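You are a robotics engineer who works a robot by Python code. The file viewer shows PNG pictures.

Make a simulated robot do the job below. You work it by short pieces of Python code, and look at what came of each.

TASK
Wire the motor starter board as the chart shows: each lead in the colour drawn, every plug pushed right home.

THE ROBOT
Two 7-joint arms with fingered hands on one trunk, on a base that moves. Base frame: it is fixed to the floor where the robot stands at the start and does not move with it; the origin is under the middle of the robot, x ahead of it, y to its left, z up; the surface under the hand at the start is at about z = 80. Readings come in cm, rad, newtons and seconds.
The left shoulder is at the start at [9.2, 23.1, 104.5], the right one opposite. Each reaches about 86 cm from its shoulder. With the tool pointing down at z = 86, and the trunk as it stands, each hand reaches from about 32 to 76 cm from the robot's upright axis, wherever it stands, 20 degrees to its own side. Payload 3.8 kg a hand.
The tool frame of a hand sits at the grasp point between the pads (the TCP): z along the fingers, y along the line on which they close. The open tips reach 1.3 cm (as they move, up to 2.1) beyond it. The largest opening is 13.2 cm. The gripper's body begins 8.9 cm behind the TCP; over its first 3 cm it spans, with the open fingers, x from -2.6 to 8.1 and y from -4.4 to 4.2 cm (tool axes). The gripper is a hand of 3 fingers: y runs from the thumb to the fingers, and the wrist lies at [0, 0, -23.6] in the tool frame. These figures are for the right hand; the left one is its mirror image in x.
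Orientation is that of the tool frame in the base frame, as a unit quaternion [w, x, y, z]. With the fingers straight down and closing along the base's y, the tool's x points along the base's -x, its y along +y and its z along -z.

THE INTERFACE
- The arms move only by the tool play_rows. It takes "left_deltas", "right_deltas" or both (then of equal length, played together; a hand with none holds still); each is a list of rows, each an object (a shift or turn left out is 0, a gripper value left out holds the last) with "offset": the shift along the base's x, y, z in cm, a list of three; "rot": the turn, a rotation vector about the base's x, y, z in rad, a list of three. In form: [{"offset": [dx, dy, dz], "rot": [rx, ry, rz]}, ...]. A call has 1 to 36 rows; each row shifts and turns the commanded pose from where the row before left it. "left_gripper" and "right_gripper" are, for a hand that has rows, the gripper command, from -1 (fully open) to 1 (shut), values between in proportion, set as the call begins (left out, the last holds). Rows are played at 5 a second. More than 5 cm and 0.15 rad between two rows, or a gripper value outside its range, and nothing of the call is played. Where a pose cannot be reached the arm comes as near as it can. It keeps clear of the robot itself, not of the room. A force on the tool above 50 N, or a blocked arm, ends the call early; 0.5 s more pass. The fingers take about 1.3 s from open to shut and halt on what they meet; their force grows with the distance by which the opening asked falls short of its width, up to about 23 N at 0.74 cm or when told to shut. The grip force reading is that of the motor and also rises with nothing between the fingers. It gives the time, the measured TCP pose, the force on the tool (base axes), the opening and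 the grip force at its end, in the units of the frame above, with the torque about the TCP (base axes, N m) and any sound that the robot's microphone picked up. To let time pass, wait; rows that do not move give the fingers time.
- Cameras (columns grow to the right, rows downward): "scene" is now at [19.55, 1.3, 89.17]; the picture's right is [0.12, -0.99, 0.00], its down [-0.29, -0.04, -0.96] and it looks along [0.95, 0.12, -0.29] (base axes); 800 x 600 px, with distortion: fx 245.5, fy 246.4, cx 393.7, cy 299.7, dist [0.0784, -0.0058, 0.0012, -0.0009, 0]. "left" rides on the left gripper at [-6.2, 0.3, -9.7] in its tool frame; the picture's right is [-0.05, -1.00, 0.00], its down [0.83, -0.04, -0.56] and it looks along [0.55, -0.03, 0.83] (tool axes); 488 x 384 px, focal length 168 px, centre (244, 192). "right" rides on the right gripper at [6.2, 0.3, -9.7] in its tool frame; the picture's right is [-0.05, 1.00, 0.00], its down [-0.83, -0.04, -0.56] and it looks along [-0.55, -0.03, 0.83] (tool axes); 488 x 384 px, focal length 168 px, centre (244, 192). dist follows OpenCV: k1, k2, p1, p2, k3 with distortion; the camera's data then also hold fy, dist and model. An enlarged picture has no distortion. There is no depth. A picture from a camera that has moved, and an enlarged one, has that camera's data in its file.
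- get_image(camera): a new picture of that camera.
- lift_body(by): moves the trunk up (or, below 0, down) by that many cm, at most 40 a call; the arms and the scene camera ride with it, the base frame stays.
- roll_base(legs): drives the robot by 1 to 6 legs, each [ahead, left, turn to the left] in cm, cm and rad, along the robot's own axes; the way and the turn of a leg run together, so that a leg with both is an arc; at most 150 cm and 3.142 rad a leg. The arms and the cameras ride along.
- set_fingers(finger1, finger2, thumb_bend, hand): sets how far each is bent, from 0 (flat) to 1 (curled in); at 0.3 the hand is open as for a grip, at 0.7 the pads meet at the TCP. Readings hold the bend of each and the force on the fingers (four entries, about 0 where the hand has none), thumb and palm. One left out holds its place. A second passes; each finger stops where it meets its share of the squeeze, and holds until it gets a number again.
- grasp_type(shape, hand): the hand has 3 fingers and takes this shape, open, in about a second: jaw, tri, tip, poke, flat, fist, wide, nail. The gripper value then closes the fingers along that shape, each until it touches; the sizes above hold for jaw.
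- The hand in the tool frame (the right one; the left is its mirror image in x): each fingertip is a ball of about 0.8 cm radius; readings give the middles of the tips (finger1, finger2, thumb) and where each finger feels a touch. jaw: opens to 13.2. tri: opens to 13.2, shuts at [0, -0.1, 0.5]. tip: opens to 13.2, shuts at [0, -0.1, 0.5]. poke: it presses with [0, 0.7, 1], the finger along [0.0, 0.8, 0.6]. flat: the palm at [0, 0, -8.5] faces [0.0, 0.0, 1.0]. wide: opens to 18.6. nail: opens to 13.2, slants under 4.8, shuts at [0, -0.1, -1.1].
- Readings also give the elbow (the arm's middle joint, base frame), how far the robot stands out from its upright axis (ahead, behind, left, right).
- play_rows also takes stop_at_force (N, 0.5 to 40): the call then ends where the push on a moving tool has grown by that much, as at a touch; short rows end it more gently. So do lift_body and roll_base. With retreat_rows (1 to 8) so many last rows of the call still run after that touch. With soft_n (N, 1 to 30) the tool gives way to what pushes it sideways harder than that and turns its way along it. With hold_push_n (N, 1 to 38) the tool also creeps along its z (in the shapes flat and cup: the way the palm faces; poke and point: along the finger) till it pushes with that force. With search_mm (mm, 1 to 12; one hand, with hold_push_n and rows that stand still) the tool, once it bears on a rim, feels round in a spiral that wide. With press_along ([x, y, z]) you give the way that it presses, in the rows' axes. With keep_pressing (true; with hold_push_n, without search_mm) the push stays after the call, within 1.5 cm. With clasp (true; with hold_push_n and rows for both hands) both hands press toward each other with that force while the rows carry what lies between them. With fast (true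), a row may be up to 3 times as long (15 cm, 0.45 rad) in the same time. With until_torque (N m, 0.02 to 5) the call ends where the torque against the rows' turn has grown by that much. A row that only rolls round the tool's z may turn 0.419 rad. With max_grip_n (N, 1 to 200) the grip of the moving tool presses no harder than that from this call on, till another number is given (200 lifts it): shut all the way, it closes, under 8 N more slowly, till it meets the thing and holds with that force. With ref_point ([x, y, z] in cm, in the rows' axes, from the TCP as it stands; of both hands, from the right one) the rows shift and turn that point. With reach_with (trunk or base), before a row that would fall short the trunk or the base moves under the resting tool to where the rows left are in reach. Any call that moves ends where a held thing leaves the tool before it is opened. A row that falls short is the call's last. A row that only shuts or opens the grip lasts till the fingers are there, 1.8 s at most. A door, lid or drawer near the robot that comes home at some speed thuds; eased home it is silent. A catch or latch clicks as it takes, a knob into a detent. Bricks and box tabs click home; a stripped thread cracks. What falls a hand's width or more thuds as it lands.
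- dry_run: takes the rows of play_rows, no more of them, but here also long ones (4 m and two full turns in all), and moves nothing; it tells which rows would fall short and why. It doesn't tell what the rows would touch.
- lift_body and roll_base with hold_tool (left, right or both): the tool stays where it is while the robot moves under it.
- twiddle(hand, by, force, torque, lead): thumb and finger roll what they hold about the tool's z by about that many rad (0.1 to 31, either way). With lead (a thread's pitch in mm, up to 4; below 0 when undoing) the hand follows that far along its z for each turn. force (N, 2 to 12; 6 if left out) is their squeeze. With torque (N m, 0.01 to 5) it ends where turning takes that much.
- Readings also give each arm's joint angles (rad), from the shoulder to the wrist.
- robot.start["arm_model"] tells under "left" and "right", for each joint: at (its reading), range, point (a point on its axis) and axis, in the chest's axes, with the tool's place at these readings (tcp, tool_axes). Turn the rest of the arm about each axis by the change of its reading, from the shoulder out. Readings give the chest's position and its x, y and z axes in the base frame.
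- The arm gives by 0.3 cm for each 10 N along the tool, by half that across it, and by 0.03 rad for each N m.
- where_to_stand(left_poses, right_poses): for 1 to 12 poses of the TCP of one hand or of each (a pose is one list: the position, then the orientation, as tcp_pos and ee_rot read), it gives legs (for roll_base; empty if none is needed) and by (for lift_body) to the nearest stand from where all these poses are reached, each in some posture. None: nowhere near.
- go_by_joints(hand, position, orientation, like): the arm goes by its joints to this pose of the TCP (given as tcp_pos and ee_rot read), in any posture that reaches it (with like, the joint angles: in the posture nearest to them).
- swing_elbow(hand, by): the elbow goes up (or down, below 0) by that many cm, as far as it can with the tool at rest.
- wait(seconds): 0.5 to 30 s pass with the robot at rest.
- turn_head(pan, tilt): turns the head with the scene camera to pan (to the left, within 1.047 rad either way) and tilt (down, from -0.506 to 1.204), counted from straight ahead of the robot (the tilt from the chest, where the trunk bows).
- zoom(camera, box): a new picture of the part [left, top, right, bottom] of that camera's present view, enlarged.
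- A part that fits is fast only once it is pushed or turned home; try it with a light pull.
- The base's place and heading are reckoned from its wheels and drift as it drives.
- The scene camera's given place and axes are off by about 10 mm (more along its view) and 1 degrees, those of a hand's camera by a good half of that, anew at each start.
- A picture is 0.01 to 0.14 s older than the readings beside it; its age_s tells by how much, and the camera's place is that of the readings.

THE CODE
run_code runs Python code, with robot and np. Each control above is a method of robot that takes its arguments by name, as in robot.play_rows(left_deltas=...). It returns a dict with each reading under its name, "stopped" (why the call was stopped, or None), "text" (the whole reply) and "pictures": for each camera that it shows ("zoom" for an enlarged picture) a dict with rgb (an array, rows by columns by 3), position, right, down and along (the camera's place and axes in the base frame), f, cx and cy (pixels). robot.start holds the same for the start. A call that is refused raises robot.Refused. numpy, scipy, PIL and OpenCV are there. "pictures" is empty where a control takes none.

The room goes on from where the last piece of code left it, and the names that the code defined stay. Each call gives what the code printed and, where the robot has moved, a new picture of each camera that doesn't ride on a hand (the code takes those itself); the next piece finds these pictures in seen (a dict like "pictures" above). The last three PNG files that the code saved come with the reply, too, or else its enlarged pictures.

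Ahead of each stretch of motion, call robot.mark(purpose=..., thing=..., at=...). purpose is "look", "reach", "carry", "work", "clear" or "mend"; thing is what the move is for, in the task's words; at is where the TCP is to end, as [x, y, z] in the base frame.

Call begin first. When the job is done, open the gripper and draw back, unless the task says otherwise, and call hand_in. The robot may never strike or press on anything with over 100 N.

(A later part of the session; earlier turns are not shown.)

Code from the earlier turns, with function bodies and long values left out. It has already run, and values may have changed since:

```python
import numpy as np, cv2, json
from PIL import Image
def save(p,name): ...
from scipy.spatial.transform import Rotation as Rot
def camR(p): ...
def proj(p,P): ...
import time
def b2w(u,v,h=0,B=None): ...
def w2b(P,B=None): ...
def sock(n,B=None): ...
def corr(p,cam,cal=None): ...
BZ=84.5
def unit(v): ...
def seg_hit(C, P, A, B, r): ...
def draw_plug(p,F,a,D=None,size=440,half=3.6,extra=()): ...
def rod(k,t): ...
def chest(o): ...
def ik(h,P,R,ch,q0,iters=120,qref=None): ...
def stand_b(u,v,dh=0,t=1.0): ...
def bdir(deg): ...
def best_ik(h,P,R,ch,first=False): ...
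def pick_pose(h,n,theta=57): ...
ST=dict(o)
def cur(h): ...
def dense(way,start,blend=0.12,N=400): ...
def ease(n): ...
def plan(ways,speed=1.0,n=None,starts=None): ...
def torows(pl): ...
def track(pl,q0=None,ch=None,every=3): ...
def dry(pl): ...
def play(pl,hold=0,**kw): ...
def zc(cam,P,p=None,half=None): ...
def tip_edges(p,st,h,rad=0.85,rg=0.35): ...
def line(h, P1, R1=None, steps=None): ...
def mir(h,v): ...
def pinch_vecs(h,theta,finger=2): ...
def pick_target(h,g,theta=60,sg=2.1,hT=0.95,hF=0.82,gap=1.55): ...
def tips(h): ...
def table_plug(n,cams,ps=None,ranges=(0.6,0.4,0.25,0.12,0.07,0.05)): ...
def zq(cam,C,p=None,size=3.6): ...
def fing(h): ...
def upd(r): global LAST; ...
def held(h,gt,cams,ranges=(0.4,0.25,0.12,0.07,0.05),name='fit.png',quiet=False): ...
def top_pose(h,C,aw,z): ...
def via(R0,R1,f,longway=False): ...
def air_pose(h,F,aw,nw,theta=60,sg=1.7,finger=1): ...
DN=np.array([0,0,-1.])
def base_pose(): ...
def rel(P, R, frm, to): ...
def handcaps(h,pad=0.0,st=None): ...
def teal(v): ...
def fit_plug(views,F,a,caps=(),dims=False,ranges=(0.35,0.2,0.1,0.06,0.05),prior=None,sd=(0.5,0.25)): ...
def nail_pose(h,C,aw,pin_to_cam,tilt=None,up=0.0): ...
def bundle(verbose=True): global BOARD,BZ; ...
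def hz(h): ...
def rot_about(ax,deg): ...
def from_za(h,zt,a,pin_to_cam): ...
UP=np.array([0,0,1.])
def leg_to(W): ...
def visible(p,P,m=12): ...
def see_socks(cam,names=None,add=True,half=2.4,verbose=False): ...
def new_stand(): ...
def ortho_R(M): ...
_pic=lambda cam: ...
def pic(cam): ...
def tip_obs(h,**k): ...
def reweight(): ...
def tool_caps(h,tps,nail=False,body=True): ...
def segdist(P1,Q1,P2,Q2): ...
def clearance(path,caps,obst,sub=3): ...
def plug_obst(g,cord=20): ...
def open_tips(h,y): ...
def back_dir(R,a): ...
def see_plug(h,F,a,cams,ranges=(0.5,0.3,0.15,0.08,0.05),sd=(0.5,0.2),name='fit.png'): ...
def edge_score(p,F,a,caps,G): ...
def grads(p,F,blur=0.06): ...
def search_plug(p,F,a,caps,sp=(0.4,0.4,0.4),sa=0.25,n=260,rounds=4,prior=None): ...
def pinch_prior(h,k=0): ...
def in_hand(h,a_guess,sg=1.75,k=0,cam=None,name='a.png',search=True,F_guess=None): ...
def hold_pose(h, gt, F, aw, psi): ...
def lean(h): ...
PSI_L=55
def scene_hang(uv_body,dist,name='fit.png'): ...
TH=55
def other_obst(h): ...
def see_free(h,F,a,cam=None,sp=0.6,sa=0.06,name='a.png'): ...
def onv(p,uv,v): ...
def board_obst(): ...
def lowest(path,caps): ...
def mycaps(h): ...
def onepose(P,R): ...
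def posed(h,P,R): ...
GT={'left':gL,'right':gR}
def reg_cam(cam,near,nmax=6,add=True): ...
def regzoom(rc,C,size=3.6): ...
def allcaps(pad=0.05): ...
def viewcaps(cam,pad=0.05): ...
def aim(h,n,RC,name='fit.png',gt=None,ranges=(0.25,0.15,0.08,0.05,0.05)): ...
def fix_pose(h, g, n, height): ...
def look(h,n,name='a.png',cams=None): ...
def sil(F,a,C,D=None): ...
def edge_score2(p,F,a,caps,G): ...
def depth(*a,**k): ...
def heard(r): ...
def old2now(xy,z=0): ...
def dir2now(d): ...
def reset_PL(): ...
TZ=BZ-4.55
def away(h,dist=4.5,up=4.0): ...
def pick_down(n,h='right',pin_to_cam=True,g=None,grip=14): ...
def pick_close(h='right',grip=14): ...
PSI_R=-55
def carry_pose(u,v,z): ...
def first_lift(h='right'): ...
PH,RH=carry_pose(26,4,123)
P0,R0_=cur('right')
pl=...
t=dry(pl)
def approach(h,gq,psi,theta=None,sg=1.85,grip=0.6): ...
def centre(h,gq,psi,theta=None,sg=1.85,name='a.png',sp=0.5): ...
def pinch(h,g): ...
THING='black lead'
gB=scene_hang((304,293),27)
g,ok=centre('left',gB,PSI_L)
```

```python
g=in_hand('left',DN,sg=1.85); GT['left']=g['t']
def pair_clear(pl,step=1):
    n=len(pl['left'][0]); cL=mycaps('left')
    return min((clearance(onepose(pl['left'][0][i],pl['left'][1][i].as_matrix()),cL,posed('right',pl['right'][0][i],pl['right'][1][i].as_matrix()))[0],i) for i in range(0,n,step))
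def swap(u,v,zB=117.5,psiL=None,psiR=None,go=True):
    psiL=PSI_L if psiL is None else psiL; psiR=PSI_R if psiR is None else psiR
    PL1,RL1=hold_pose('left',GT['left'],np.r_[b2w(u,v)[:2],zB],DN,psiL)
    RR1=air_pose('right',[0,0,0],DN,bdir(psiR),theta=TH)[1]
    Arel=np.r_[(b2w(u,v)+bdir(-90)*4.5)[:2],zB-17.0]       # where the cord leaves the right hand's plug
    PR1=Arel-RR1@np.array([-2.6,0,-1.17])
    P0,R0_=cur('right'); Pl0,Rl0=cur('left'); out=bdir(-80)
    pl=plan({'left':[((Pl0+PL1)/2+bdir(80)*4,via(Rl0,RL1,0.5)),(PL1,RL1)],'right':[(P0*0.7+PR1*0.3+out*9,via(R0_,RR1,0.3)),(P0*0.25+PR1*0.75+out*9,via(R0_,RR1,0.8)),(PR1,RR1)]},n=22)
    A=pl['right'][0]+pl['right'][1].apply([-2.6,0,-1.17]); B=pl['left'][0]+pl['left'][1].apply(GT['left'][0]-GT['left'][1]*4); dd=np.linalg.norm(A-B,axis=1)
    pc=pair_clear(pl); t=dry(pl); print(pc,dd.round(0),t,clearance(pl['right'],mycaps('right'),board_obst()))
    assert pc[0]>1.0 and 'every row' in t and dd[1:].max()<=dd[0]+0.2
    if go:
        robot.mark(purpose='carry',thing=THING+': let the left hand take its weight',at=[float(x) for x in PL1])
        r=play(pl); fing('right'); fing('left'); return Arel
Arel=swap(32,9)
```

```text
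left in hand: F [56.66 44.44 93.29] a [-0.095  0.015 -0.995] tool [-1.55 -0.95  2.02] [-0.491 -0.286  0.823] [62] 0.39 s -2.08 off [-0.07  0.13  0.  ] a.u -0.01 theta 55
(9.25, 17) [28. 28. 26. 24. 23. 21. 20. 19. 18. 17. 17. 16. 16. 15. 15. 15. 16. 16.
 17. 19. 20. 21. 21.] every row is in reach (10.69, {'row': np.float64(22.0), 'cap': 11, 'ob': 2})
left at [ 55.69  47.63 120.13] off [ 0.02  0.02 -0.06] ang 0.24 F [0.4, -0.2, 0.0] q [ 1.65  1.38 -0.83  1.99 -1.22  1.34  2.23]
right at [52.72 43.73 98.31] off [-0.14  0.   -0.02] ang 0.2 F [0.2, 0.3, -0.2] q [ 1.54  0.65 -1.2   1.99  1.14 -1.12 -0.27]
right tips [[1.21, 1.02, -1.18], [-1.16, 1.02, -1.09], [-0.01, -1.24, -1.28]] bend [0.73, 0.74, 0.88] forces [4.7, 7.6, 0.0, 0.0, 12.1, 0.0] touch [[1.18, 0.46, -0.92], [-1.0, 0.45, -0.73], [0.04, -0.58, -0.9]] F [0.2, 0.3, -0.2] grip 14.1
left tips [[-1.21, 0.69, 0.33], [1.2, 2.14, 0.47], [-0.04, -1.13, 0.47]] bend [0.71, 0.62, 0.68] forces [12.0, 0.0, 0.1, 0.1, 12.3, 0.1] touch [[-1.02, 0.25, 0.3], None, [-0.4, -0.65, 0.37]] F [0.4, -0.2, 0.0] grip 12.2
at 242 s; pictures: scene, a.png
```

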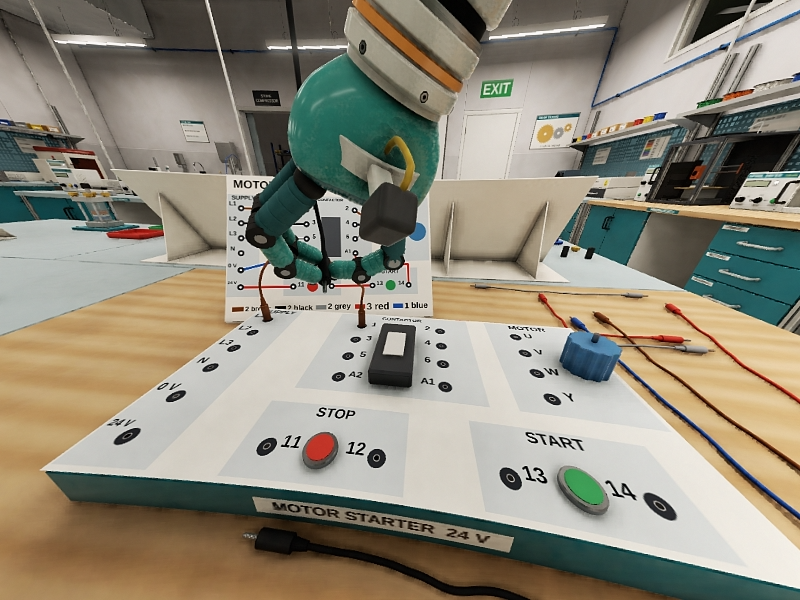

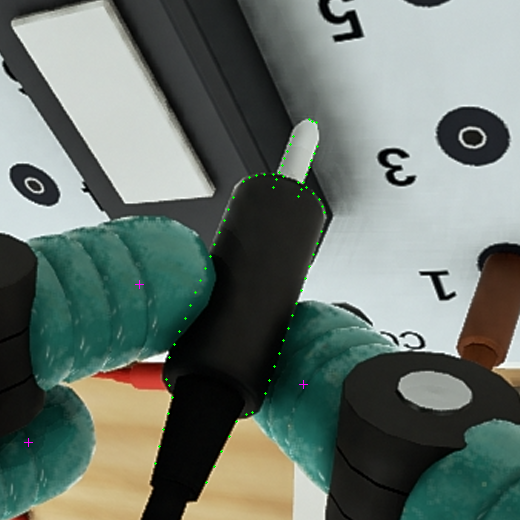

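```python
def find_hanging(cam,Fg,span=(3.5,3.5,3.5),name='fit.png',h=None,step=0.22):
    # grid search for an upright plug near Fg in one camera
    p=pic(cam); Z=zq(cam,Fg+[0,0,1.4],p,size=span[0]+3.0); G=grads(Z,Fg,0.11); C=np.array(Z['position']); caps=viewcaps(cam,0.03)
    d=unit(Fg+[0,0,1.4]-C); e1=unit(np.cross(d,UP)); e2=np.cross(e1,d); dist=np.linalg.norm(Fg+[0,0,1.4]-C); H,W=G.shape[2:]; sdG=G.std()*2
    A=np.array([c[0] for c in caps]);B=np.array([c[1] for c in caps]);rr=np.array([c[2] for c in caps]); cand=[]
    for dd in np.arange(-span[2],span[2]+0.01,max(0.7,dist*0.05)):
        for x0 in np.arange(-span[0]+0.6,span[0],1.32):
            for y0 in np.arange(-span[1]+0.6,span[1],1.32):
                Fq=C+d*(dist+dd)+e1*x0+e2*y0-[0,0,1.4]; P,N,T=sil(Fq,DN,C); ok=T>=0; P,N,T=P[ok],N[ok],T[ok]
                uv=proj(Z,P); n=proj(Z,P+N*0.02)-uv; n/=np.linalg.norm(n,axis=1)[:,None]+1e-9
                vis=(segdist(np.broadcast_to(C,P.shape)[:,None],P[:,None],A[None],B[None])>rr[None]).all(1)
                w=np.where(T==4,2.0,np.where(T==2,1.5,1.0))*vis; k=np.arange(-0.55,0.56,step); X,Y=np.meshgrid(k,k); S=X.reshape(-1,1)*e1+Y.reshape(-1,1)*e2
                duv=proj(Z,Fq+S)-proj(Z,Fq); u=np.round(uv[None]+duv[:,None]).astype(int); ins=(u[...,0]>0)&(u[...,0]<W-1)&(u[...,1]>0)&(u[...,1]<H-1)
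                g=G[:,:,np.clip(u[...,1],0,H-1),np.clip(u[...,0],0,W-1)]; gn=g[0]*n[:,0]+g[1]*n[:,1]; gt=-g[0]*n[:,1]+g[1]*n[:,0]
                s=(np.tanh((np.sqrt((gn**2).sum(0))-0.7*np.sqrt((gt**2).sum(0)))/sdG)*w*ins).sum(1); i=s.argmax(); cand.append((s[i],Fq+S[i]))
    cand.sort(key=lambda z:-z[0]); best=None; tried=[]
    for sc,Fq in cand[:30]:
        if any(np.linalg.norm(np.cross(Fq-t_,d))<0.5 for t_ in tried): continue
        tried.append(Fq); F,a,s2=search_plug(Z,Fq,DN,caps,sp=(0.3,)*3,sa=0.07,n=110,rounds=4)
        if best is None or s2>best[0]: best=(s2,F,a)
        if len(tried)>=3 or s2>55: break
    g=fit_plug([Z],best[1],best[2],caps=caps,ranges=(0.2,0.12,0.07,0.05),sd=(1.5,0.12)); g['score']=best[0]; g['ok']=best[0]>38 and g['med']<0.5
    print(cam,'finds F',g['F'].round(2),'board',w2b(g['F']).round(1),'a',g['a'].round(3),g['n'],round(g['med'],2),'score',round(best[0]),g['ok'])
    Image.fromarray(draw_plug(Z,g['F'],g['a'],half=5)).save(name); return g
robot.mark(purpose='reach',thing='black lead: take its first plug anew, slanted',at=[float(x) for x in cur('right')[0]])
r=upd(robot.grasp_type(shape='jaw',hand='right')); print(heard(r)); r=upd(robot.wait(seconds=1.5)); fing('left')
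t0=time.time(); gA=find_hanging('right',Arel-[0,0,7]); print(Arel,time.time()-t0)
```

```text
[]
left tips [[-1.21, 0.69, 0.33], [1.2, 2.14, 0.47], [-0.04, -1.13, 0.47]] bend [0.71, 0.62, 0.68] forces [12.1, 0.0, 0.1, 0.0, 12.3, 0.0] touch [[-1.05, 0.29, 0.28], None, [-0.42, -0.64, 0.35]] F [0.02, 0.02, -0.45] grip 12.2
right finds F [53.7  41.12 95.79] board [24.9  8.5 11.1] a [-0.146 -0.169 -0.975] [73] 0.23 score 65 True
[ 54.70014316  43.5335629  100.5       ] 8.479383945465088
at 245 s; pictures: scene, fit.png
```

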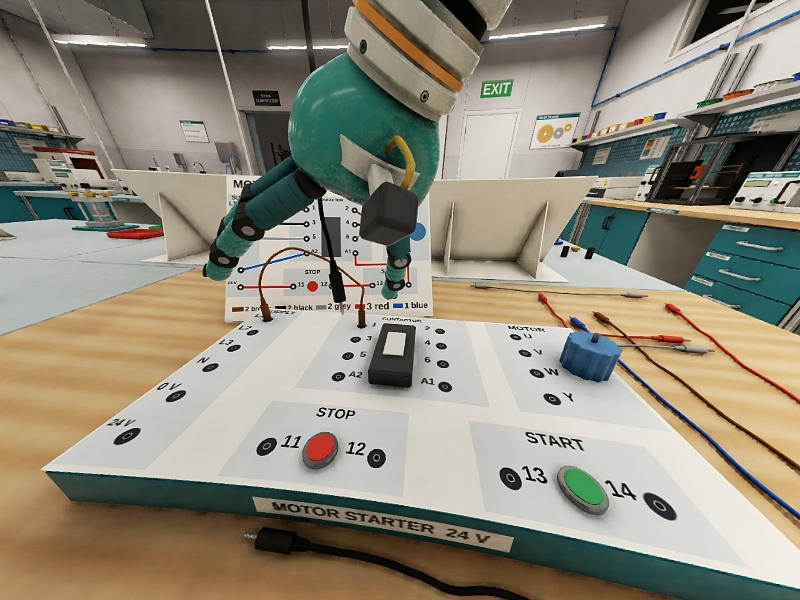

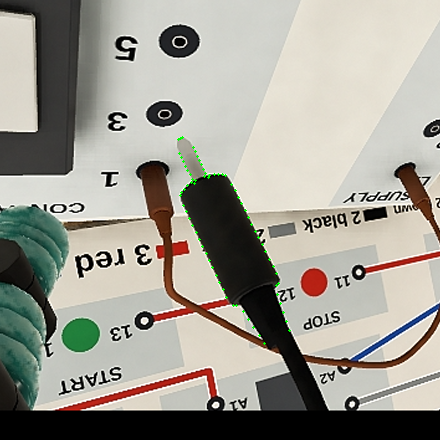

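```python
def regrip(h,gq,psi,theta=None,sg=1.8):
    theta=TH if theta is None else theta
    Pg,Rg=air_pose(h,gq['F'],gq['a'],bdir(psi),theta=theta,sg=sg)
    pl=plan({h:[(Pg,Rg)]},speed=0.5); 
    if len(pl[h][0])<5: pl=plan({h:[(Pg,Rg)]},n=4)
    c=(clearance(pl[h],tool_caps(h,open_tips(h,4.0)),plug_obst(gq,6)),clearance(pl[h],tool_caps(h,open_tips(h,2.2)),other_obst(h)),clearance(pl[h],mycaps(h),board_obst())); print(c)
    assert c[1][0]>0.3 and c[2][0]>0.2
    t=dry(pl); assert 'every row' in t,t
    robot.mark(purpose='reach',thing=THING+': a hanging plug',at=[float(x) for x in Pg])
    return play(pl,hold=3,max_grip_n=24,**{h+'_gripper':0.6})
regrip('right',gA,PSI_R); fing('right'); g,ok=centre('right',gA,PSI_R,sg=1.8,sp=0.4)
if ok:
    pinch('right',g); g=in_hand('right',g['a'],sg=1.8,name='b.png'); GT['right']=g['t']
```

```text
((-0.46, {'row': np.float64(0.0), 'cap': 10, 'ob': 0}), (7.37, {'row': np.float64(6.0), 'cap': 16, 'ob': 5}), (7.77, {'row': np.float64(0.0), 'cap': 10, 'ob': 1}))
right at [54.51 41.59 98.07] off [ 0.06  0.21 -0.11] ang 0.31 F [0.02, -0.06, 0.1] q [ 1.63  0.6  -1.22  1.79  1.39 -1.26 -0.45]
right tips [[1.15, 2.01, 0.46], [-1.24, 1.99, 0.51], [0.02, -2.49, 0.34]] bend [0.63, 0.63, 0.6] forces [0.0, 0.0, 0.0, 0.0, 0.1, 0.0] touch None F [0.02, -0.06, 0.1] grip 2.7
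right sees F [54.22 42.25 95.78] a [-0.125 -0.13  -0.984] tool [0.97 0.2  2.31] [ 0.443 -0.313  0.84 ] [71] 0.16 score 69
off (a,n,u) [-0.21 -0.81  0.41] angle 2.3
right at [54.8  42.36 98.22] off [-0.11 -0.06  0.02] ang 0.34 F [0.23, -0.06, -0.51] q [ 1.62  0.59 -1.21  1.79  1.36 -1.23 -0.44]
right sees F [54.16 42.29 95.69] a [-0.125 -0.128 -0.984] tool [ 1.39 -0.54  2.  ] [ 0.463 -0.333  0.821] [71] 0.18 score 69
off (a,n,u) [-0.02 -0.1  -0.01] angle 0.4
right tips [[1.14, 0.66, 0.24], [-1.15, 2.09, 0.57], [0.05, -1.28, 0.44]] bend [0.71, 0.62, 0.69] forces [11.0, 0.0, 0.0, 0.1, 11.5, 0.0] touch [[0.79, 0.34, 0.43], None, [0.29, -0.74, 0.46]] F [0.04, 0.02, 0.02] grip 11.0
right in hand: F [54.19 42.16 95.62] a [-0.187 -0.062 -0.98 ] tool [ 1.42 -0.67  2.05] [ 0.507 -0.254  0.823] [60] 0.25 s -1.92 off [ 0.19 -0.07 -0.14] a.u -0.05 theta 55
at 251 s; pictures: scene, a.png, b.png
```

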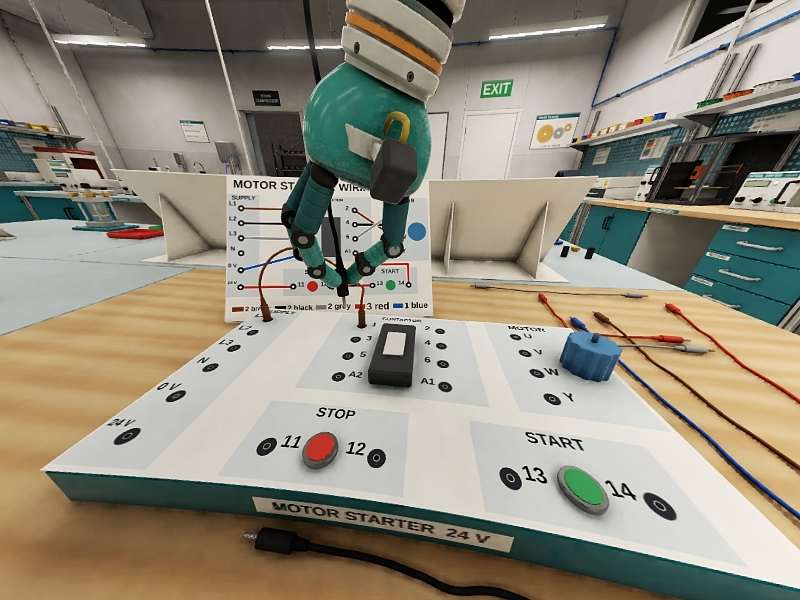

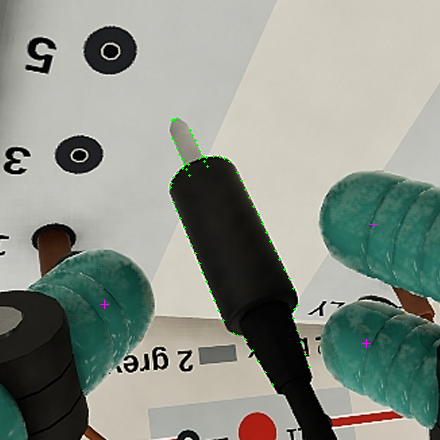

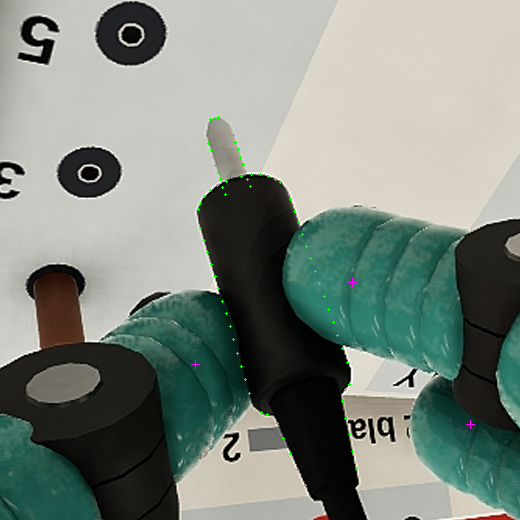

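```python
ARCH={'brown2':('L1','1',13.0,0.0)}
def arch_obst():
    O=[]
    for n1,n2,H,lv in ARCH.values():
        A,B=sock(n1),sock(n2); t=np.linspace(0,np.pi,9); side=unit(np.cross(B-A,UP)); side=side if side@bdir(180)>0 else -side
        pts=[(A+B)/2+(A-B)/2*np.cos(x)+(UP*(H-4)+side*lv)*np.sin(x)+UP*4 for x in t]; O+=[(pts[i],pts[i+1],0.25) for i in range(8)]
    return O
def lean_table(h,n,psis):
    for psi in psis:
        P,R=hold_pose(h,GT[h],sock(n)-[0,0,0.3],DN,psi); path=(np.array([P,P+[0,0,2.9]]),Rot.from_matrix([R,R])); Pb=P+[0,0,0.9]
        q,e,m,_=ik(h,P,R,chest(ST),ST[h+'_joint angles'],60)
        print(h,n,psi,'shut',clearance(path,mycaps(h),board_obst()),'open',clearance(onepose(Pb,R),tool_caps(h,open_tips(h,2.0)),board_obst())[0],'arches',clearance(path,mycaps(h),arch_obst())[0],'joint margin',round(m,2) if e<0.3 else None)
lean_table('left','L2',(30,45,60,75,90)); lean_table('right','3',(-15,-30,-45,-60,-75,-90))
```

```text
left L2 30 shut (2.01, {'row': np.float64(0.0), 'cap': 10, 'ob': 30}) open 2.25 arches 2.19 joint margin 0.54
left L2 45 shut (1.81, {'row': np.float64(0.0), 'cap': 10, 'ob': 30}) open 1.79 arches 2.2 joint margin 0.71
left L2 60 shut (1.67, {'row': np.float64(0.0), 'cap': 10, 'ob': 30}) open 1.35 arches 2.05 joint margin 0.86
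left L2 75 shut (1.53, {'row': np.float64(0.0), 'cap': 10, 'ob': 30}) open 0.99 arches 1.9 joint margin 1.0
left L2 90 shut (1.15, {'row': np.float64(0.0), 'cap': 11, 'ob': 30}) open 0.69 arches 1.34 joint margin 0.8
right 3 -15 shut (0.91, {'row': np.float64(0.0), 'cap': 11, 'ob': 2}) open 1.06 arches 1.74 joint margin 0.74
right 3 -30 shut (0.74, {'row': np.float64(0.0), 'cap': 11, 'ob': 2}) open 0.95 arches 2.38 joint margin 0.82
right 3 -45 shut (0.7, {'row': np.float64(0.0), 'cap': 11, 'ob': 2}) open 0.95 arches 2.29 joint margin 0.88
right 3 -60 shut (0.8, {'row': np.float64(0.0), 'cap': 11, 'ob': 2}) open 1.06 arches 2.03 joint margin 0.91
right 3 -75 shut (1.05, {'row': np.float64(0.0), 'cap': 11, 'ob': 2}) open 0.94 arches 1.81 joint margin 0.9
right 3 -90 shut (1.05, {'row': np.float64(0.0), 'cap': 10, 'ob': 29}) open 0.58 arches 1.27 joint margin 0.83
at 251 s; pictures: none, as the robot has not moved
```

```python
def carry_to(nL,nR,psiL,psiR,hh=2.5,viaL=None,viaR=None,n=20,hR=None):
    PL1,RL1=hold_pose('left',GT['left'],sock(nL)+[0,0,hh],DN,psiL); PR1,RR1=hold_pose('right',GT['right'],sock(nR)+[0,0,hh if hR is None else hR],DN,psiR)
    Pl0,Rl0=cur('left'); Pr0,Rr0=cur('right')
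    pl=plan({'left':(viaL or [])+[(PL1+[0,0,7]+bdir(psiL)*1.0,RL1),(PL1,RL1)],'right':(viaR or [])+[(PR1+[0,0,4.5]+bdir(psiR)*0.7,RR1),(PR1,RR1)]},n=n)
    A=pl['right'][0]+pl['right'][1].apply(GT['right'][0]-GT['right'][1]*4); B=pl['left'][0]+pl['left'][1].apply(GT['left'][0]-GT['left'][1]*4); dd=np.linalg.norm(A-B,axis=1)
    cl={h:(clearance(pl[h],mycaps(h)+[(GT[h][0]+GT[h][1]*1.3,GT[h][0]-GT[h][1]*3,0.6)],board_obst())[0],clearance(pl[h],mycaps(h),arch_obst())[0]) for h in pl}
    pc=pair_clear(pl); t=dry(pl); print(pc,dd.round(0),t,cl)
    assert pc[0]>0.8 and 'every row' in t and dd.max()<=max(dd[0]+0.5,23) and min(c[0] for c in cl.values())>0.1
    robot.mark(purpose='carry',thing=f'{THING} to sockets {nL} and {nR}',at=[float(x) for x in PR1])
    r=play(pl,hold=3); fing('left'); fing('right'); return r
def measure(nL,nR,hands=('left','right'),names=('a.png','b.png')):
    RC={'scene':reg_cam('scene',[nL,nR],4),'left':reg_cam('left',[nL],4),'right':reg_cam('right',[nR],4)}; out={}
    for h,n,nm in (('left',nL,names[0]),('right',nR,names[1])):
        if h in hands:
            out[h]=aim(h,n,RC,nm)
            if out[h]['med']<0.7: GT[h]=out[h]['t']
    return out
carry_to('L2','3',55,-55); M=measure('L2','3')
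```

```text
(7.23, 0) [23. 22. 21. 21. 20. 19. 18. 18. 17. 17. 17. 17. 17. 17. 17. 17. 17. 17.
 17. 17. 17.] every row is in reach {'left': (1.98, 2.09), 'right': (1.99, 2.1)}
left at [65.8  57.86 89.99] off [-0.05  0.03  0.13] ang 0.4 F [0.26, 0.43, 0.14] q [ 1.03  1.35 -1.02  1.74 -1.4   0.82  1.62]
right at [62.44 42.05 89.68] off [-0.22  0.   -0.07] ang 0.48 F [0.07, 0.05, 0.01] q [ 1.46  0.53 -1.3   1.58  1.1  -0.94 -0.61]
left tips [[-1.21, 0.69, 0.33], [1.2, 2.14, 0.47], [-0.04, -1.13, 0.47]] bend [0.71, 0.62, 0.68] forces [12.2, 0.1, 0.1, 0.0, 12.3, 0.0] touch [[-1.07, 0.27, 0.31], None, [-0.38, -0.72, 0.4]] F [0.26, 0.43, 0.14] grip 11.8
right tips [[1.23, 0.72, 0.41], [-1.15, 2.09, 0.57], [-0.04, -1.21, 0.54]] bend [0.71, 0.62, 0.69] forces [11.6, 0.0, 0.0, 0.0, 11.8, 0.0] touch [[0.82, 0.31, 0.38], None, [0.28, -0.72, 0.44]] F [0.07, 0.05, 0.01] grip 12.1
 reg scene ['L2', '3', 'L3', '5'] dx [ 0.01 -0.    0.02] [-0.01  0.05  0.03] e 0.001
 reg left ['L2', 'L3', '3', '5'] dx [-0.17  0.2   0.29] [0.13 0.08 0.02] e 0.005
 reg right ['3', '5', 'L2', 'L3'] dx [-0.09  0.12  0.04] [0.07 0.13 0.07] e 0.003
left L2 tip-hole [ 0.3  -0.34  1.33] face z 2.69 a [ 0.044 -0.032 -0.998] tilt 3.1 ['scene', 'left', 'right'] [22, 53, 20] 0.43 tool [-1.5  -0.88  2.07] [-0.442 -0.283  0.851]
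right 3 tip-hole [ 0.02 -0.11  1.4 ] face z 2.77 a [ 0.016 -0.005 -1.   ] tilt 0.9 ['scene', 'left', 'right'] [49, 43, 61] 0.43 tool [ 1.44 -0.59  1.95] [ 0.495 -0.262  0.828]
at 256 s; pictures: scene, a.png, b.png
```

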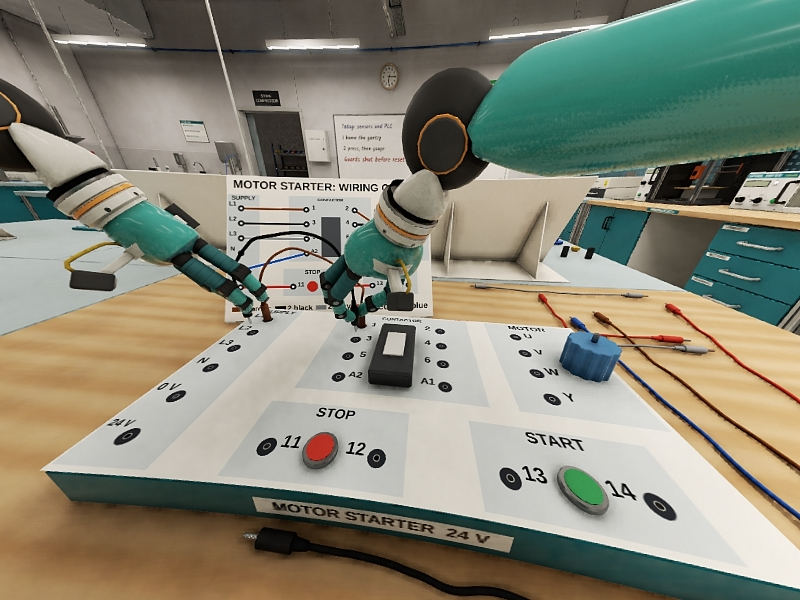

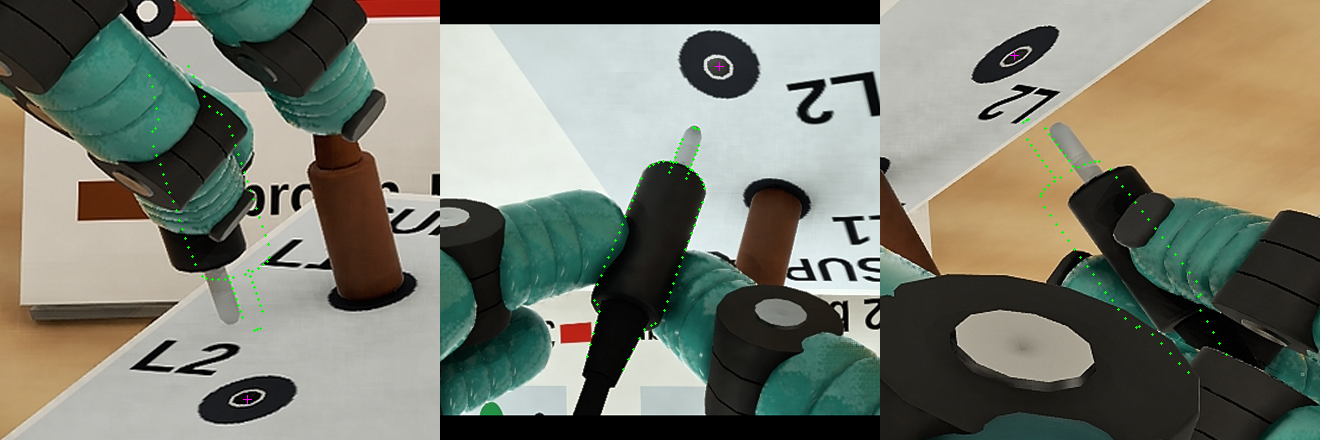

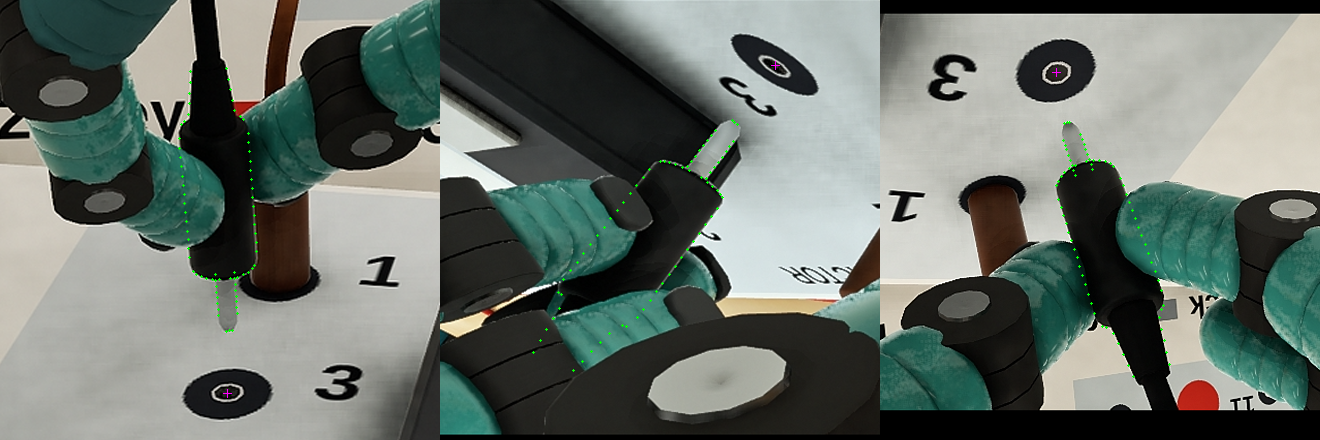

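```python
def view_quality(g):
    out=[]
    for p,C,tgt,n,wt,sc in g['data']:
        P,_,T=sil(g['F'],g['a'],C); m=(wt>0)&np.isin(T,(1,2,4)); e=np.abs(((proj(p,P)-tgt)*n).sum(1))/sc
        out.append((int((e[m]<0.035).sum()),round(float(np.median(e[m])),3) if m.any() else 9))
    return out
def aim(h,n,RC,name='fit.png',gt=None):
    gt=GT[h] if gt is None else gt; P,R=cur(h)
    p0=corr(RC[h]['p'],h); p1=corr(RC[h]['p'],h,RC[h]['cal']); M=camR(p1).T@camR(p0)
    F=M@(P+R@gt[0]-p0['position'])+p1['position']; a=M@R@gt[1]; V=[]
    for cam,rc in RC.items():
        pc=corr(rc['p'],cam,rc['cal']); uv=proj(pc,F)[0]; H,W=pc['rgb'].shape[:2]
        if rc['n']<2 or not(8<uv[0]<W-8 and 8<uv[1]<H-8): continue
        Z=regzoom(rc,F-a*0.6); Z['caps']=viewcaps(cam,0.05 if cam==h else 0.15)
        if cam!=h and any(seg_hit(np.array(Z['position']),np.array([F+a*0.9]),A,B,r-0.1)[0] for A,B,r in Z['caps']): continue
        V.append(Z)
    own=[v for v in V if v['cam']==h]
    if own:
        g=fit_plug(own,F,a,ranges=(0.25,0.15,0.08),sd=(0.25,0.08)); F,a=g['F'],g['a']
        C=np.array(own[0]['position']); oth=[(v,grads(v,F,0.05)) for v in V if v['cam']!=h]; best=(-1e9,F,a)
        if oth:
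            for dd in np.arange(-0.8,0.81,0.08):
                for dr in np.arange(-0.75,0.76,0.25):
                    T=F+a*1.3; Q=F-a*2.8; T2=T+unit(T-C)*dd; Q2=Q+unit(Q-C)*(dd+dr); a2=unit(T2-Q2); F2=T2-a2*1.3
                    s=sum(edge_score(v,F2,a2,v['caps'],G) for v,G in oth)-2*dd**2-3*dr**2
                    if s>best[0]: best=(s,F2,a2)
            F,a=best[1],best[2]
    g=fit_plug(V,F,a,ranges=(0.16,0.1,0.07,0.05,0.05),sd=(0.3,0.12)); g['V']=V; g['q']=view_quality(g)
    g['t']=(R.T@(M.T@(g['F']-p1['position'])+p0['position']-P),R.T@M.T@g['a'])
    g['err']=g['tip']-sock(n); g['tilt']=np.degrees(np.arccos(-g['a'][2])); g['ok']=sum(q[0]>=9 for q in g['q'])>=2
    print(h,n,'tip-hole',g['err'].round(2),'tilt',round(g['tilt'],1),g['a'][:2].round(3),[v['cam'] for v in V],g['q'],g['ok'],'tool',g['t'][0].round(2),g['t'][1].round(3))
    if name: Image.fromarray(np.hstack([draw_plug(p,g['F'],g['a'],extra=[sock(n)],half=3.9) for p in V])).save(name)
    return g
def measure(nL,nR,hands=('left','right'),names=('a.png','b.png')):
    RC={'scene':reg_cam('scene',[nL,nR],4),'left':reg_cam('left',[nL],4),'right':reg_cam('right',[nR],4)}; out={'RC':RC}
    for h,n,nm in (('left',nL,names[0]),('right',nR,names[1])):
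        if h in hands:
            out[h]=aim(h,n,RC,nm)
            if out[h]['ok']: GT[h]=out[h]['t']
    return out
M=measure('L2','3')
```

```text
reg scene ['L2', '3', 'L3', '5'] dx [ 0.01 -0.    0.02] [-0.01  0.05  0.03] e 0.001
 reg left ['L2', 'L3', '3', '5'] dx [-0.17  0.2   0.29] [0.13 0.08 0.02] e 0.005
 reg right ['3', '5', 'L2', 'L3'] dx [-0.09  0.12  0.04] [0.07 0.13 0.07] e 0.003
left L2 tip-hole [ 0.05 -0.08  1.61] tilt 2.6 [ 0.035 -0.029] ['scene', 'left', 'right'] [(31, 0.004), (27, 0.003), (31, 0.004)] True tool [-1.66 -0.85  1.65] [-0.451 -0.279  0.848]
right 3 tip-hole [ 0.02 -0.11  1.4 ] tilt 0.9 [ 0.015 -0.006] ['scene', 'left', 'right'] [(27, 0.007), (29, 0.006), (27, 0.004)] True tool [ 1.43 -0.59  1.95] [ 0.496 -0.262  0.828]
at 256 s; pictures: a.png, b.png
```

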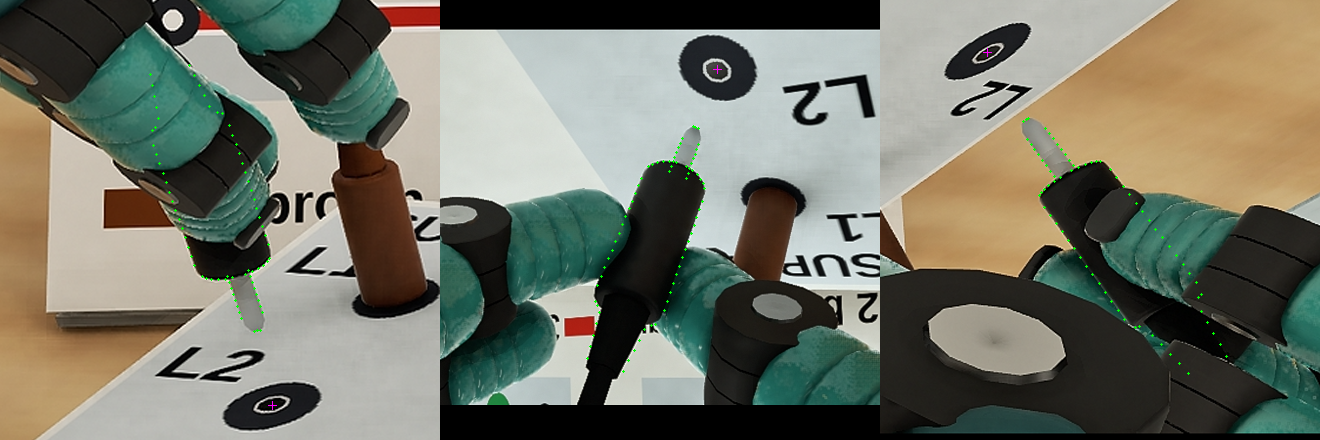

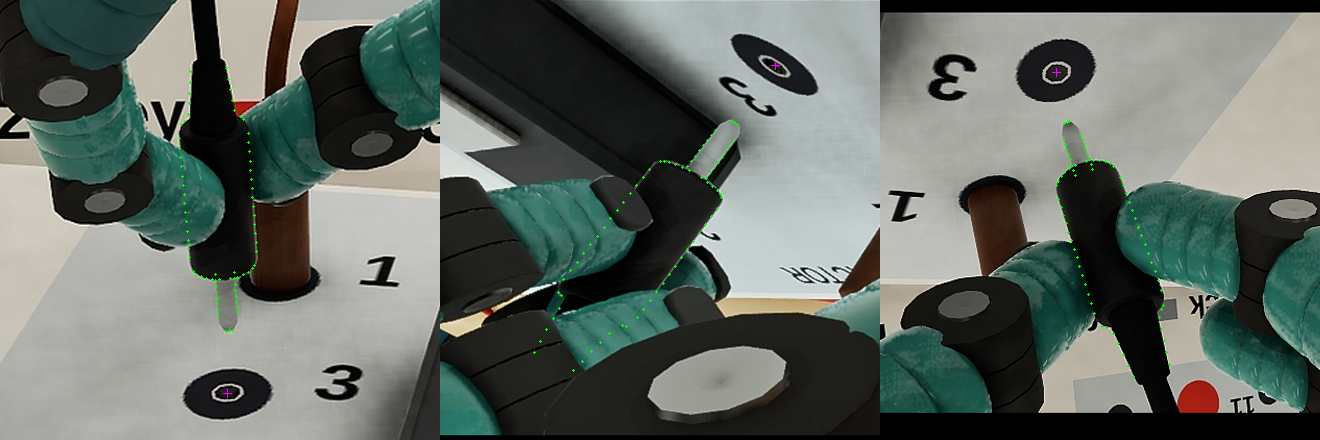

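```python
def square(M,ns,height=0.3):
    pl={}
    for h,n in ns.items(): pl.update(line(h,*fix_pose(h,M[h],n,height),[0.25,0.6,0.88,1.0]))
    return play(pl,hold=1)
def push(h,n,height=0.3,e=(0,0),extra=0.95):
    pic(h); z0=cur(h)[0][2]; robot.mark(purpose='work',thing=f'{THING}: plug into {n}',at=[float(x) for x in cur(h)[0]-[0,0,height+1.4]])
    k=h+'_deltas'; d1=height+0.55
    r=upd(robot.play_rows(**{k:[{'offset':[-float(e[0]),-float(e[1]),-0.05]}]+[{'offset':[0,0,-(d1-0.05)/5]}]*5+[{}]},stop_at_force=4.5)); pic(h)
    print(h,n,'entry: down',round(z0-cur(h)[0][2],2),'F',r[h+'_ft_force'],r['stopped'])
    if r['stopped']: fing(h); return False
    r=upd(robot.play_rows(**{k:[{'offset':[0,0,-(0.85+extra)/9]}]*9+[{}]},stop_at_force=15)); pic(h); s=heard(r)
    print(h,n,'push: down',round(z0-cur(h)[0][2],2),r['stopped'],s); fing(h)
    return any('snap' in x for x in s)
square(M,{'left':'L2','right':'3'})
okL=push('left','L2')
if okL:
    r=upd(robot.play_rows(left_deltas=[{'offset':[0,0,0.3]}]*2)); okR=push('right','3'); look('right','3','b.png')
look('left','L2')
```

```text
left at [65.75 58.04 88.49] off [-0.21  0.14 -0.16] ang 0.48 F [1.0, 0.2, -0.4] q [ 1.04  1.31 -1.04  1.7  -1.4   0.85  1.62]
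right at [62.58 42.19 88.85] off [-0.1   0.12  0.09] ang 0.76 F [0.8, -0.2, -0.3] q [ 1.44  0.52 -1.31  1.56  1.11 -0.92 -0.63]
left L2 entry: down 0.8 F [0.6, -0.5, 3.3] None
left L2 push: down 2.41 None []
left tips [[-1.28, 0.67, 0.34], [1.2, 2.14, 0.47], [0.0, -1.17, 0.32]] bend [0.71, 0.62, 0.67] forces [7.0, 0.1, 0.1, 0.0, 7.7, 0.0] touch [[-1.0, 0.23, 0.17], None, [-0.57, -0.92, 0.31]] F [1.6, -2.7, 5.3] grip 7.0
at 261 s; pictures: scene, a.png
```

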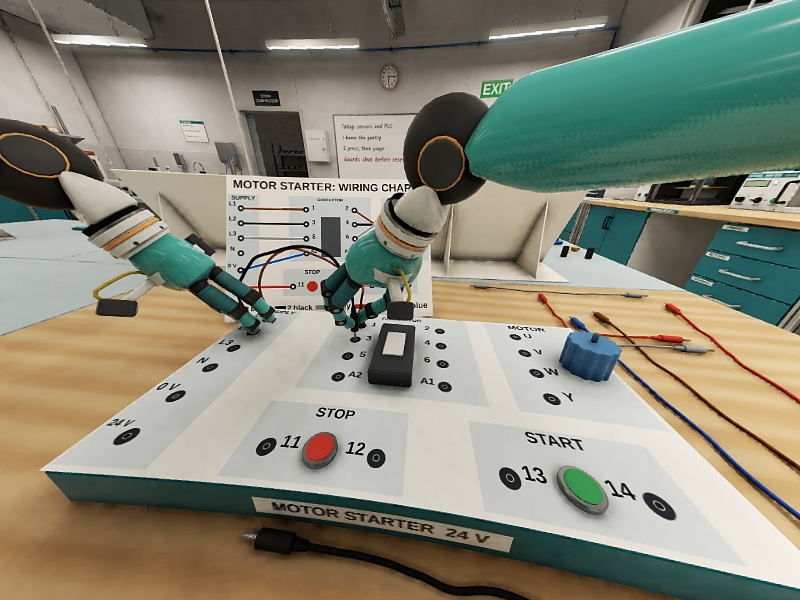

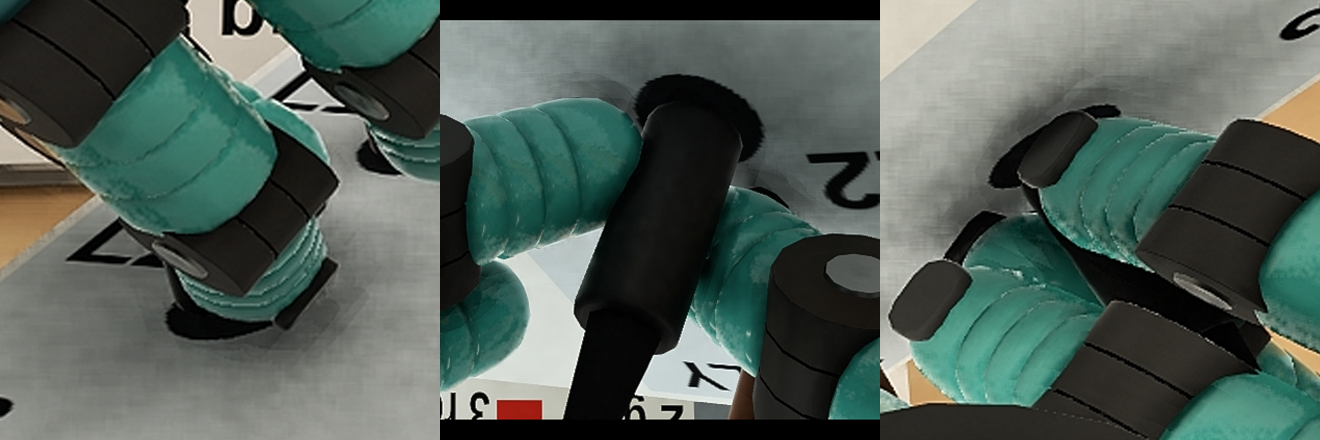

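```python
import inspect
look('left','L2','a.png'); look('right','3','b.png')
for h in ('left','right'):
    pic(h); print(h,cur(h)[0], w2b(cur(h)[0])); fing(h); print(tips(h)); print('GT',GT[h])
print(sock('L2'),sock('3'),BZ)
save(pic('scene')['rgb'],'c.png') if False else None
```

```text
left [65.93872494 57.66925158 86.33791444] [43.54412502 17.28911741  1.66835743]
left tips [[-1.28, 0.67, 0.34], [1.2, 2.14, 0.47], [0.0, -1.17, 0.32]] bend [0.71, 0.62, 0.67] forces [7.0, 0.1, 0.1, 0.0, 7.7, 0.0] touch [[-1.0, 0.23, 0.17], None, [-0.57, -0.92, 0.31]] F [1.6, -2.7, 5.3] grip 7.0
[[64.61956351 57.59883298 85.66133898]
 [65.62899184 55.31116776 87.10211735]
 [66.72384067 58.3678529  85.73223342]]
GT (array([-1.65878547, -0.84641364,  1.65150002]), array([-0.45104333, -0.27946365,  0.84762019]))
right [62.74869414 42.08919636 88.86709331] [27.64124477 17.17590469  4.1975363 ]
right tips [[1.23, 0.72, 0.41], [-1.15, 2.09, 0.57], [-0.04, -1.21, 0.54]] bend [0.71, 0.62, 0.69] forces [11.6, 0.1, 0.0, 0.1, 12.0, 0.1] touch [[0.79, 0.39, 0.44], None, [0.25, -0.65, 0.45]] F [-0.7, 0.7, 0.6] grip 11.3
[[61.62223556 42.67330748 88.0994311 ]
 [63.21558968 44.40600491 89.522766  ]
 [63.42579888 41.22376408 88.12557047]]
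GT (array([ 1.43365027, -0.59019216,  1.94839628]), array([ 0.49586496, -0.26242202,  0.82779987]))
[65.74334012 58.17247682 84.66955701] [62.54877139 41.98468109 84.66955701] 84.66955700866225
at 261 s; pictures: a.png, b.png
```

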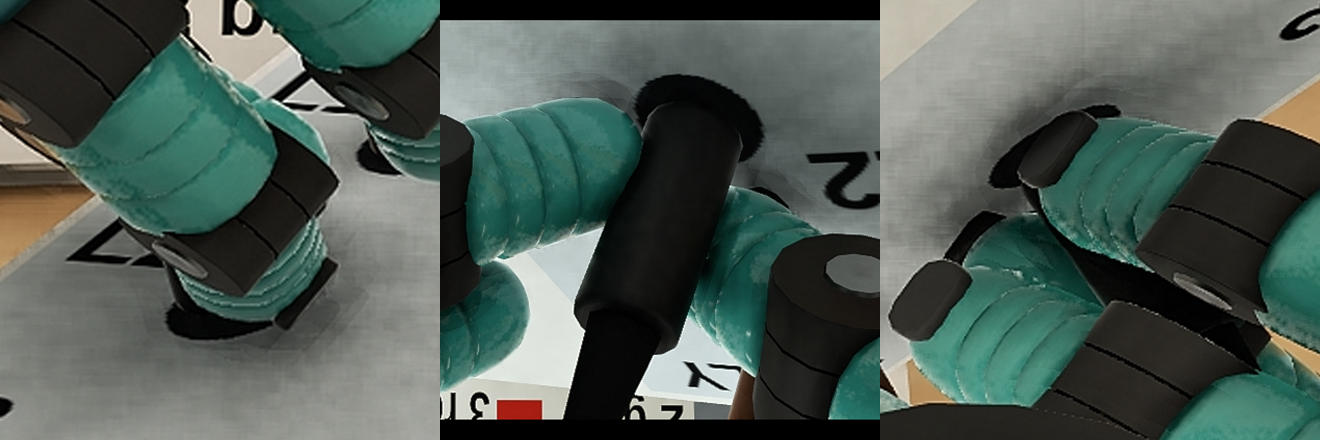

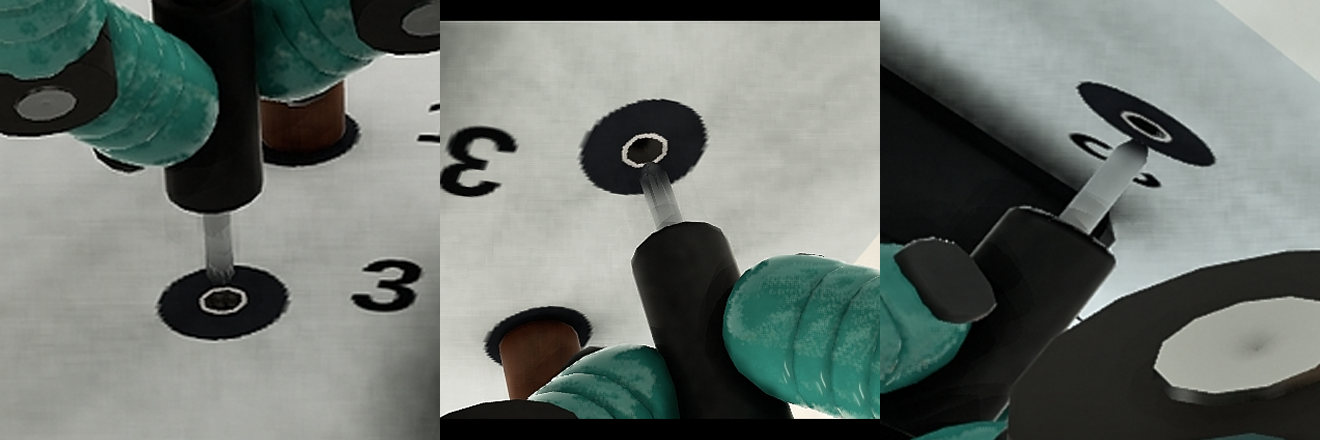

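```python
h='left'; pic(h); P0,R0=cur(h)
F=sock('L2')+[0,0,0.35]
a,n,u,c=pinch_vecs(h,TH,1)
print('pinch centre now',P0+R0@c, 'wanted',F+[0,0,1.9])
P1=F+[0,0,1.95]-R0@c
print(P1-P0)
P1[:2]=P0[:2]+np.clip(P1[:2]-P0[:2],-0.1,0.1)
robot.mark(purpose='mend',thing='black lead: grip the plug in L2 higher',at=[float(x) for x in P1])
r=play(line(h,P1,None,[0.3,0.65,1.0]),hold=2,left_gripper=0.6); fing(h)
g=see_free(h,F,DN,sp=0.25)
P,R=cur(h); d=g['F']-g['a']*1.9-(P+R@c); print('off (a,n,u)',np.round([d@(R@a),d@(R@n),d@(R@u)],2), np.degrees(np.arccos(g['a']@(R@a))))
look('left','L2','b.png')
```

```text
pinch centre now [65.53787832 57.70114981 85.64336098] wanted [65.74334012 58.17247682 86.91955701]
[0.2054618  0.47132702 1.32619603]
left at [66.01 57.99 87.22] off [-0.03  0.22 -0.44] ang 0.13 F [-0.08, -0.16, -0.11] q [ 1.02  1.29 -1.04  1.67 -1.42  0.84  1.61]
left tips [[-1.16, 2.01, 0.5], [1.2, 2.14, 0.47], [-0.01, -2.06, 0.38]] bend [0.63, 0.62, 0.62] forces [0.1, 0.1, 0.0, 0.1, 0.0, 0.0] touch None F [-0.08, -0.16, -0.11] grip 0.0
left sees F [65.79 58.23 84.73] a [ 0.096 -0.133 -0.987] tool [-1.41 -0.69  2.03] [-0.312 -0.242  0.919] [54] 0.39 score 49
off (a,n,u) [ 0.    0.35 -0.13] 11.88378483476456
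at 263 s; pictures: scene, a.png, b.png
```

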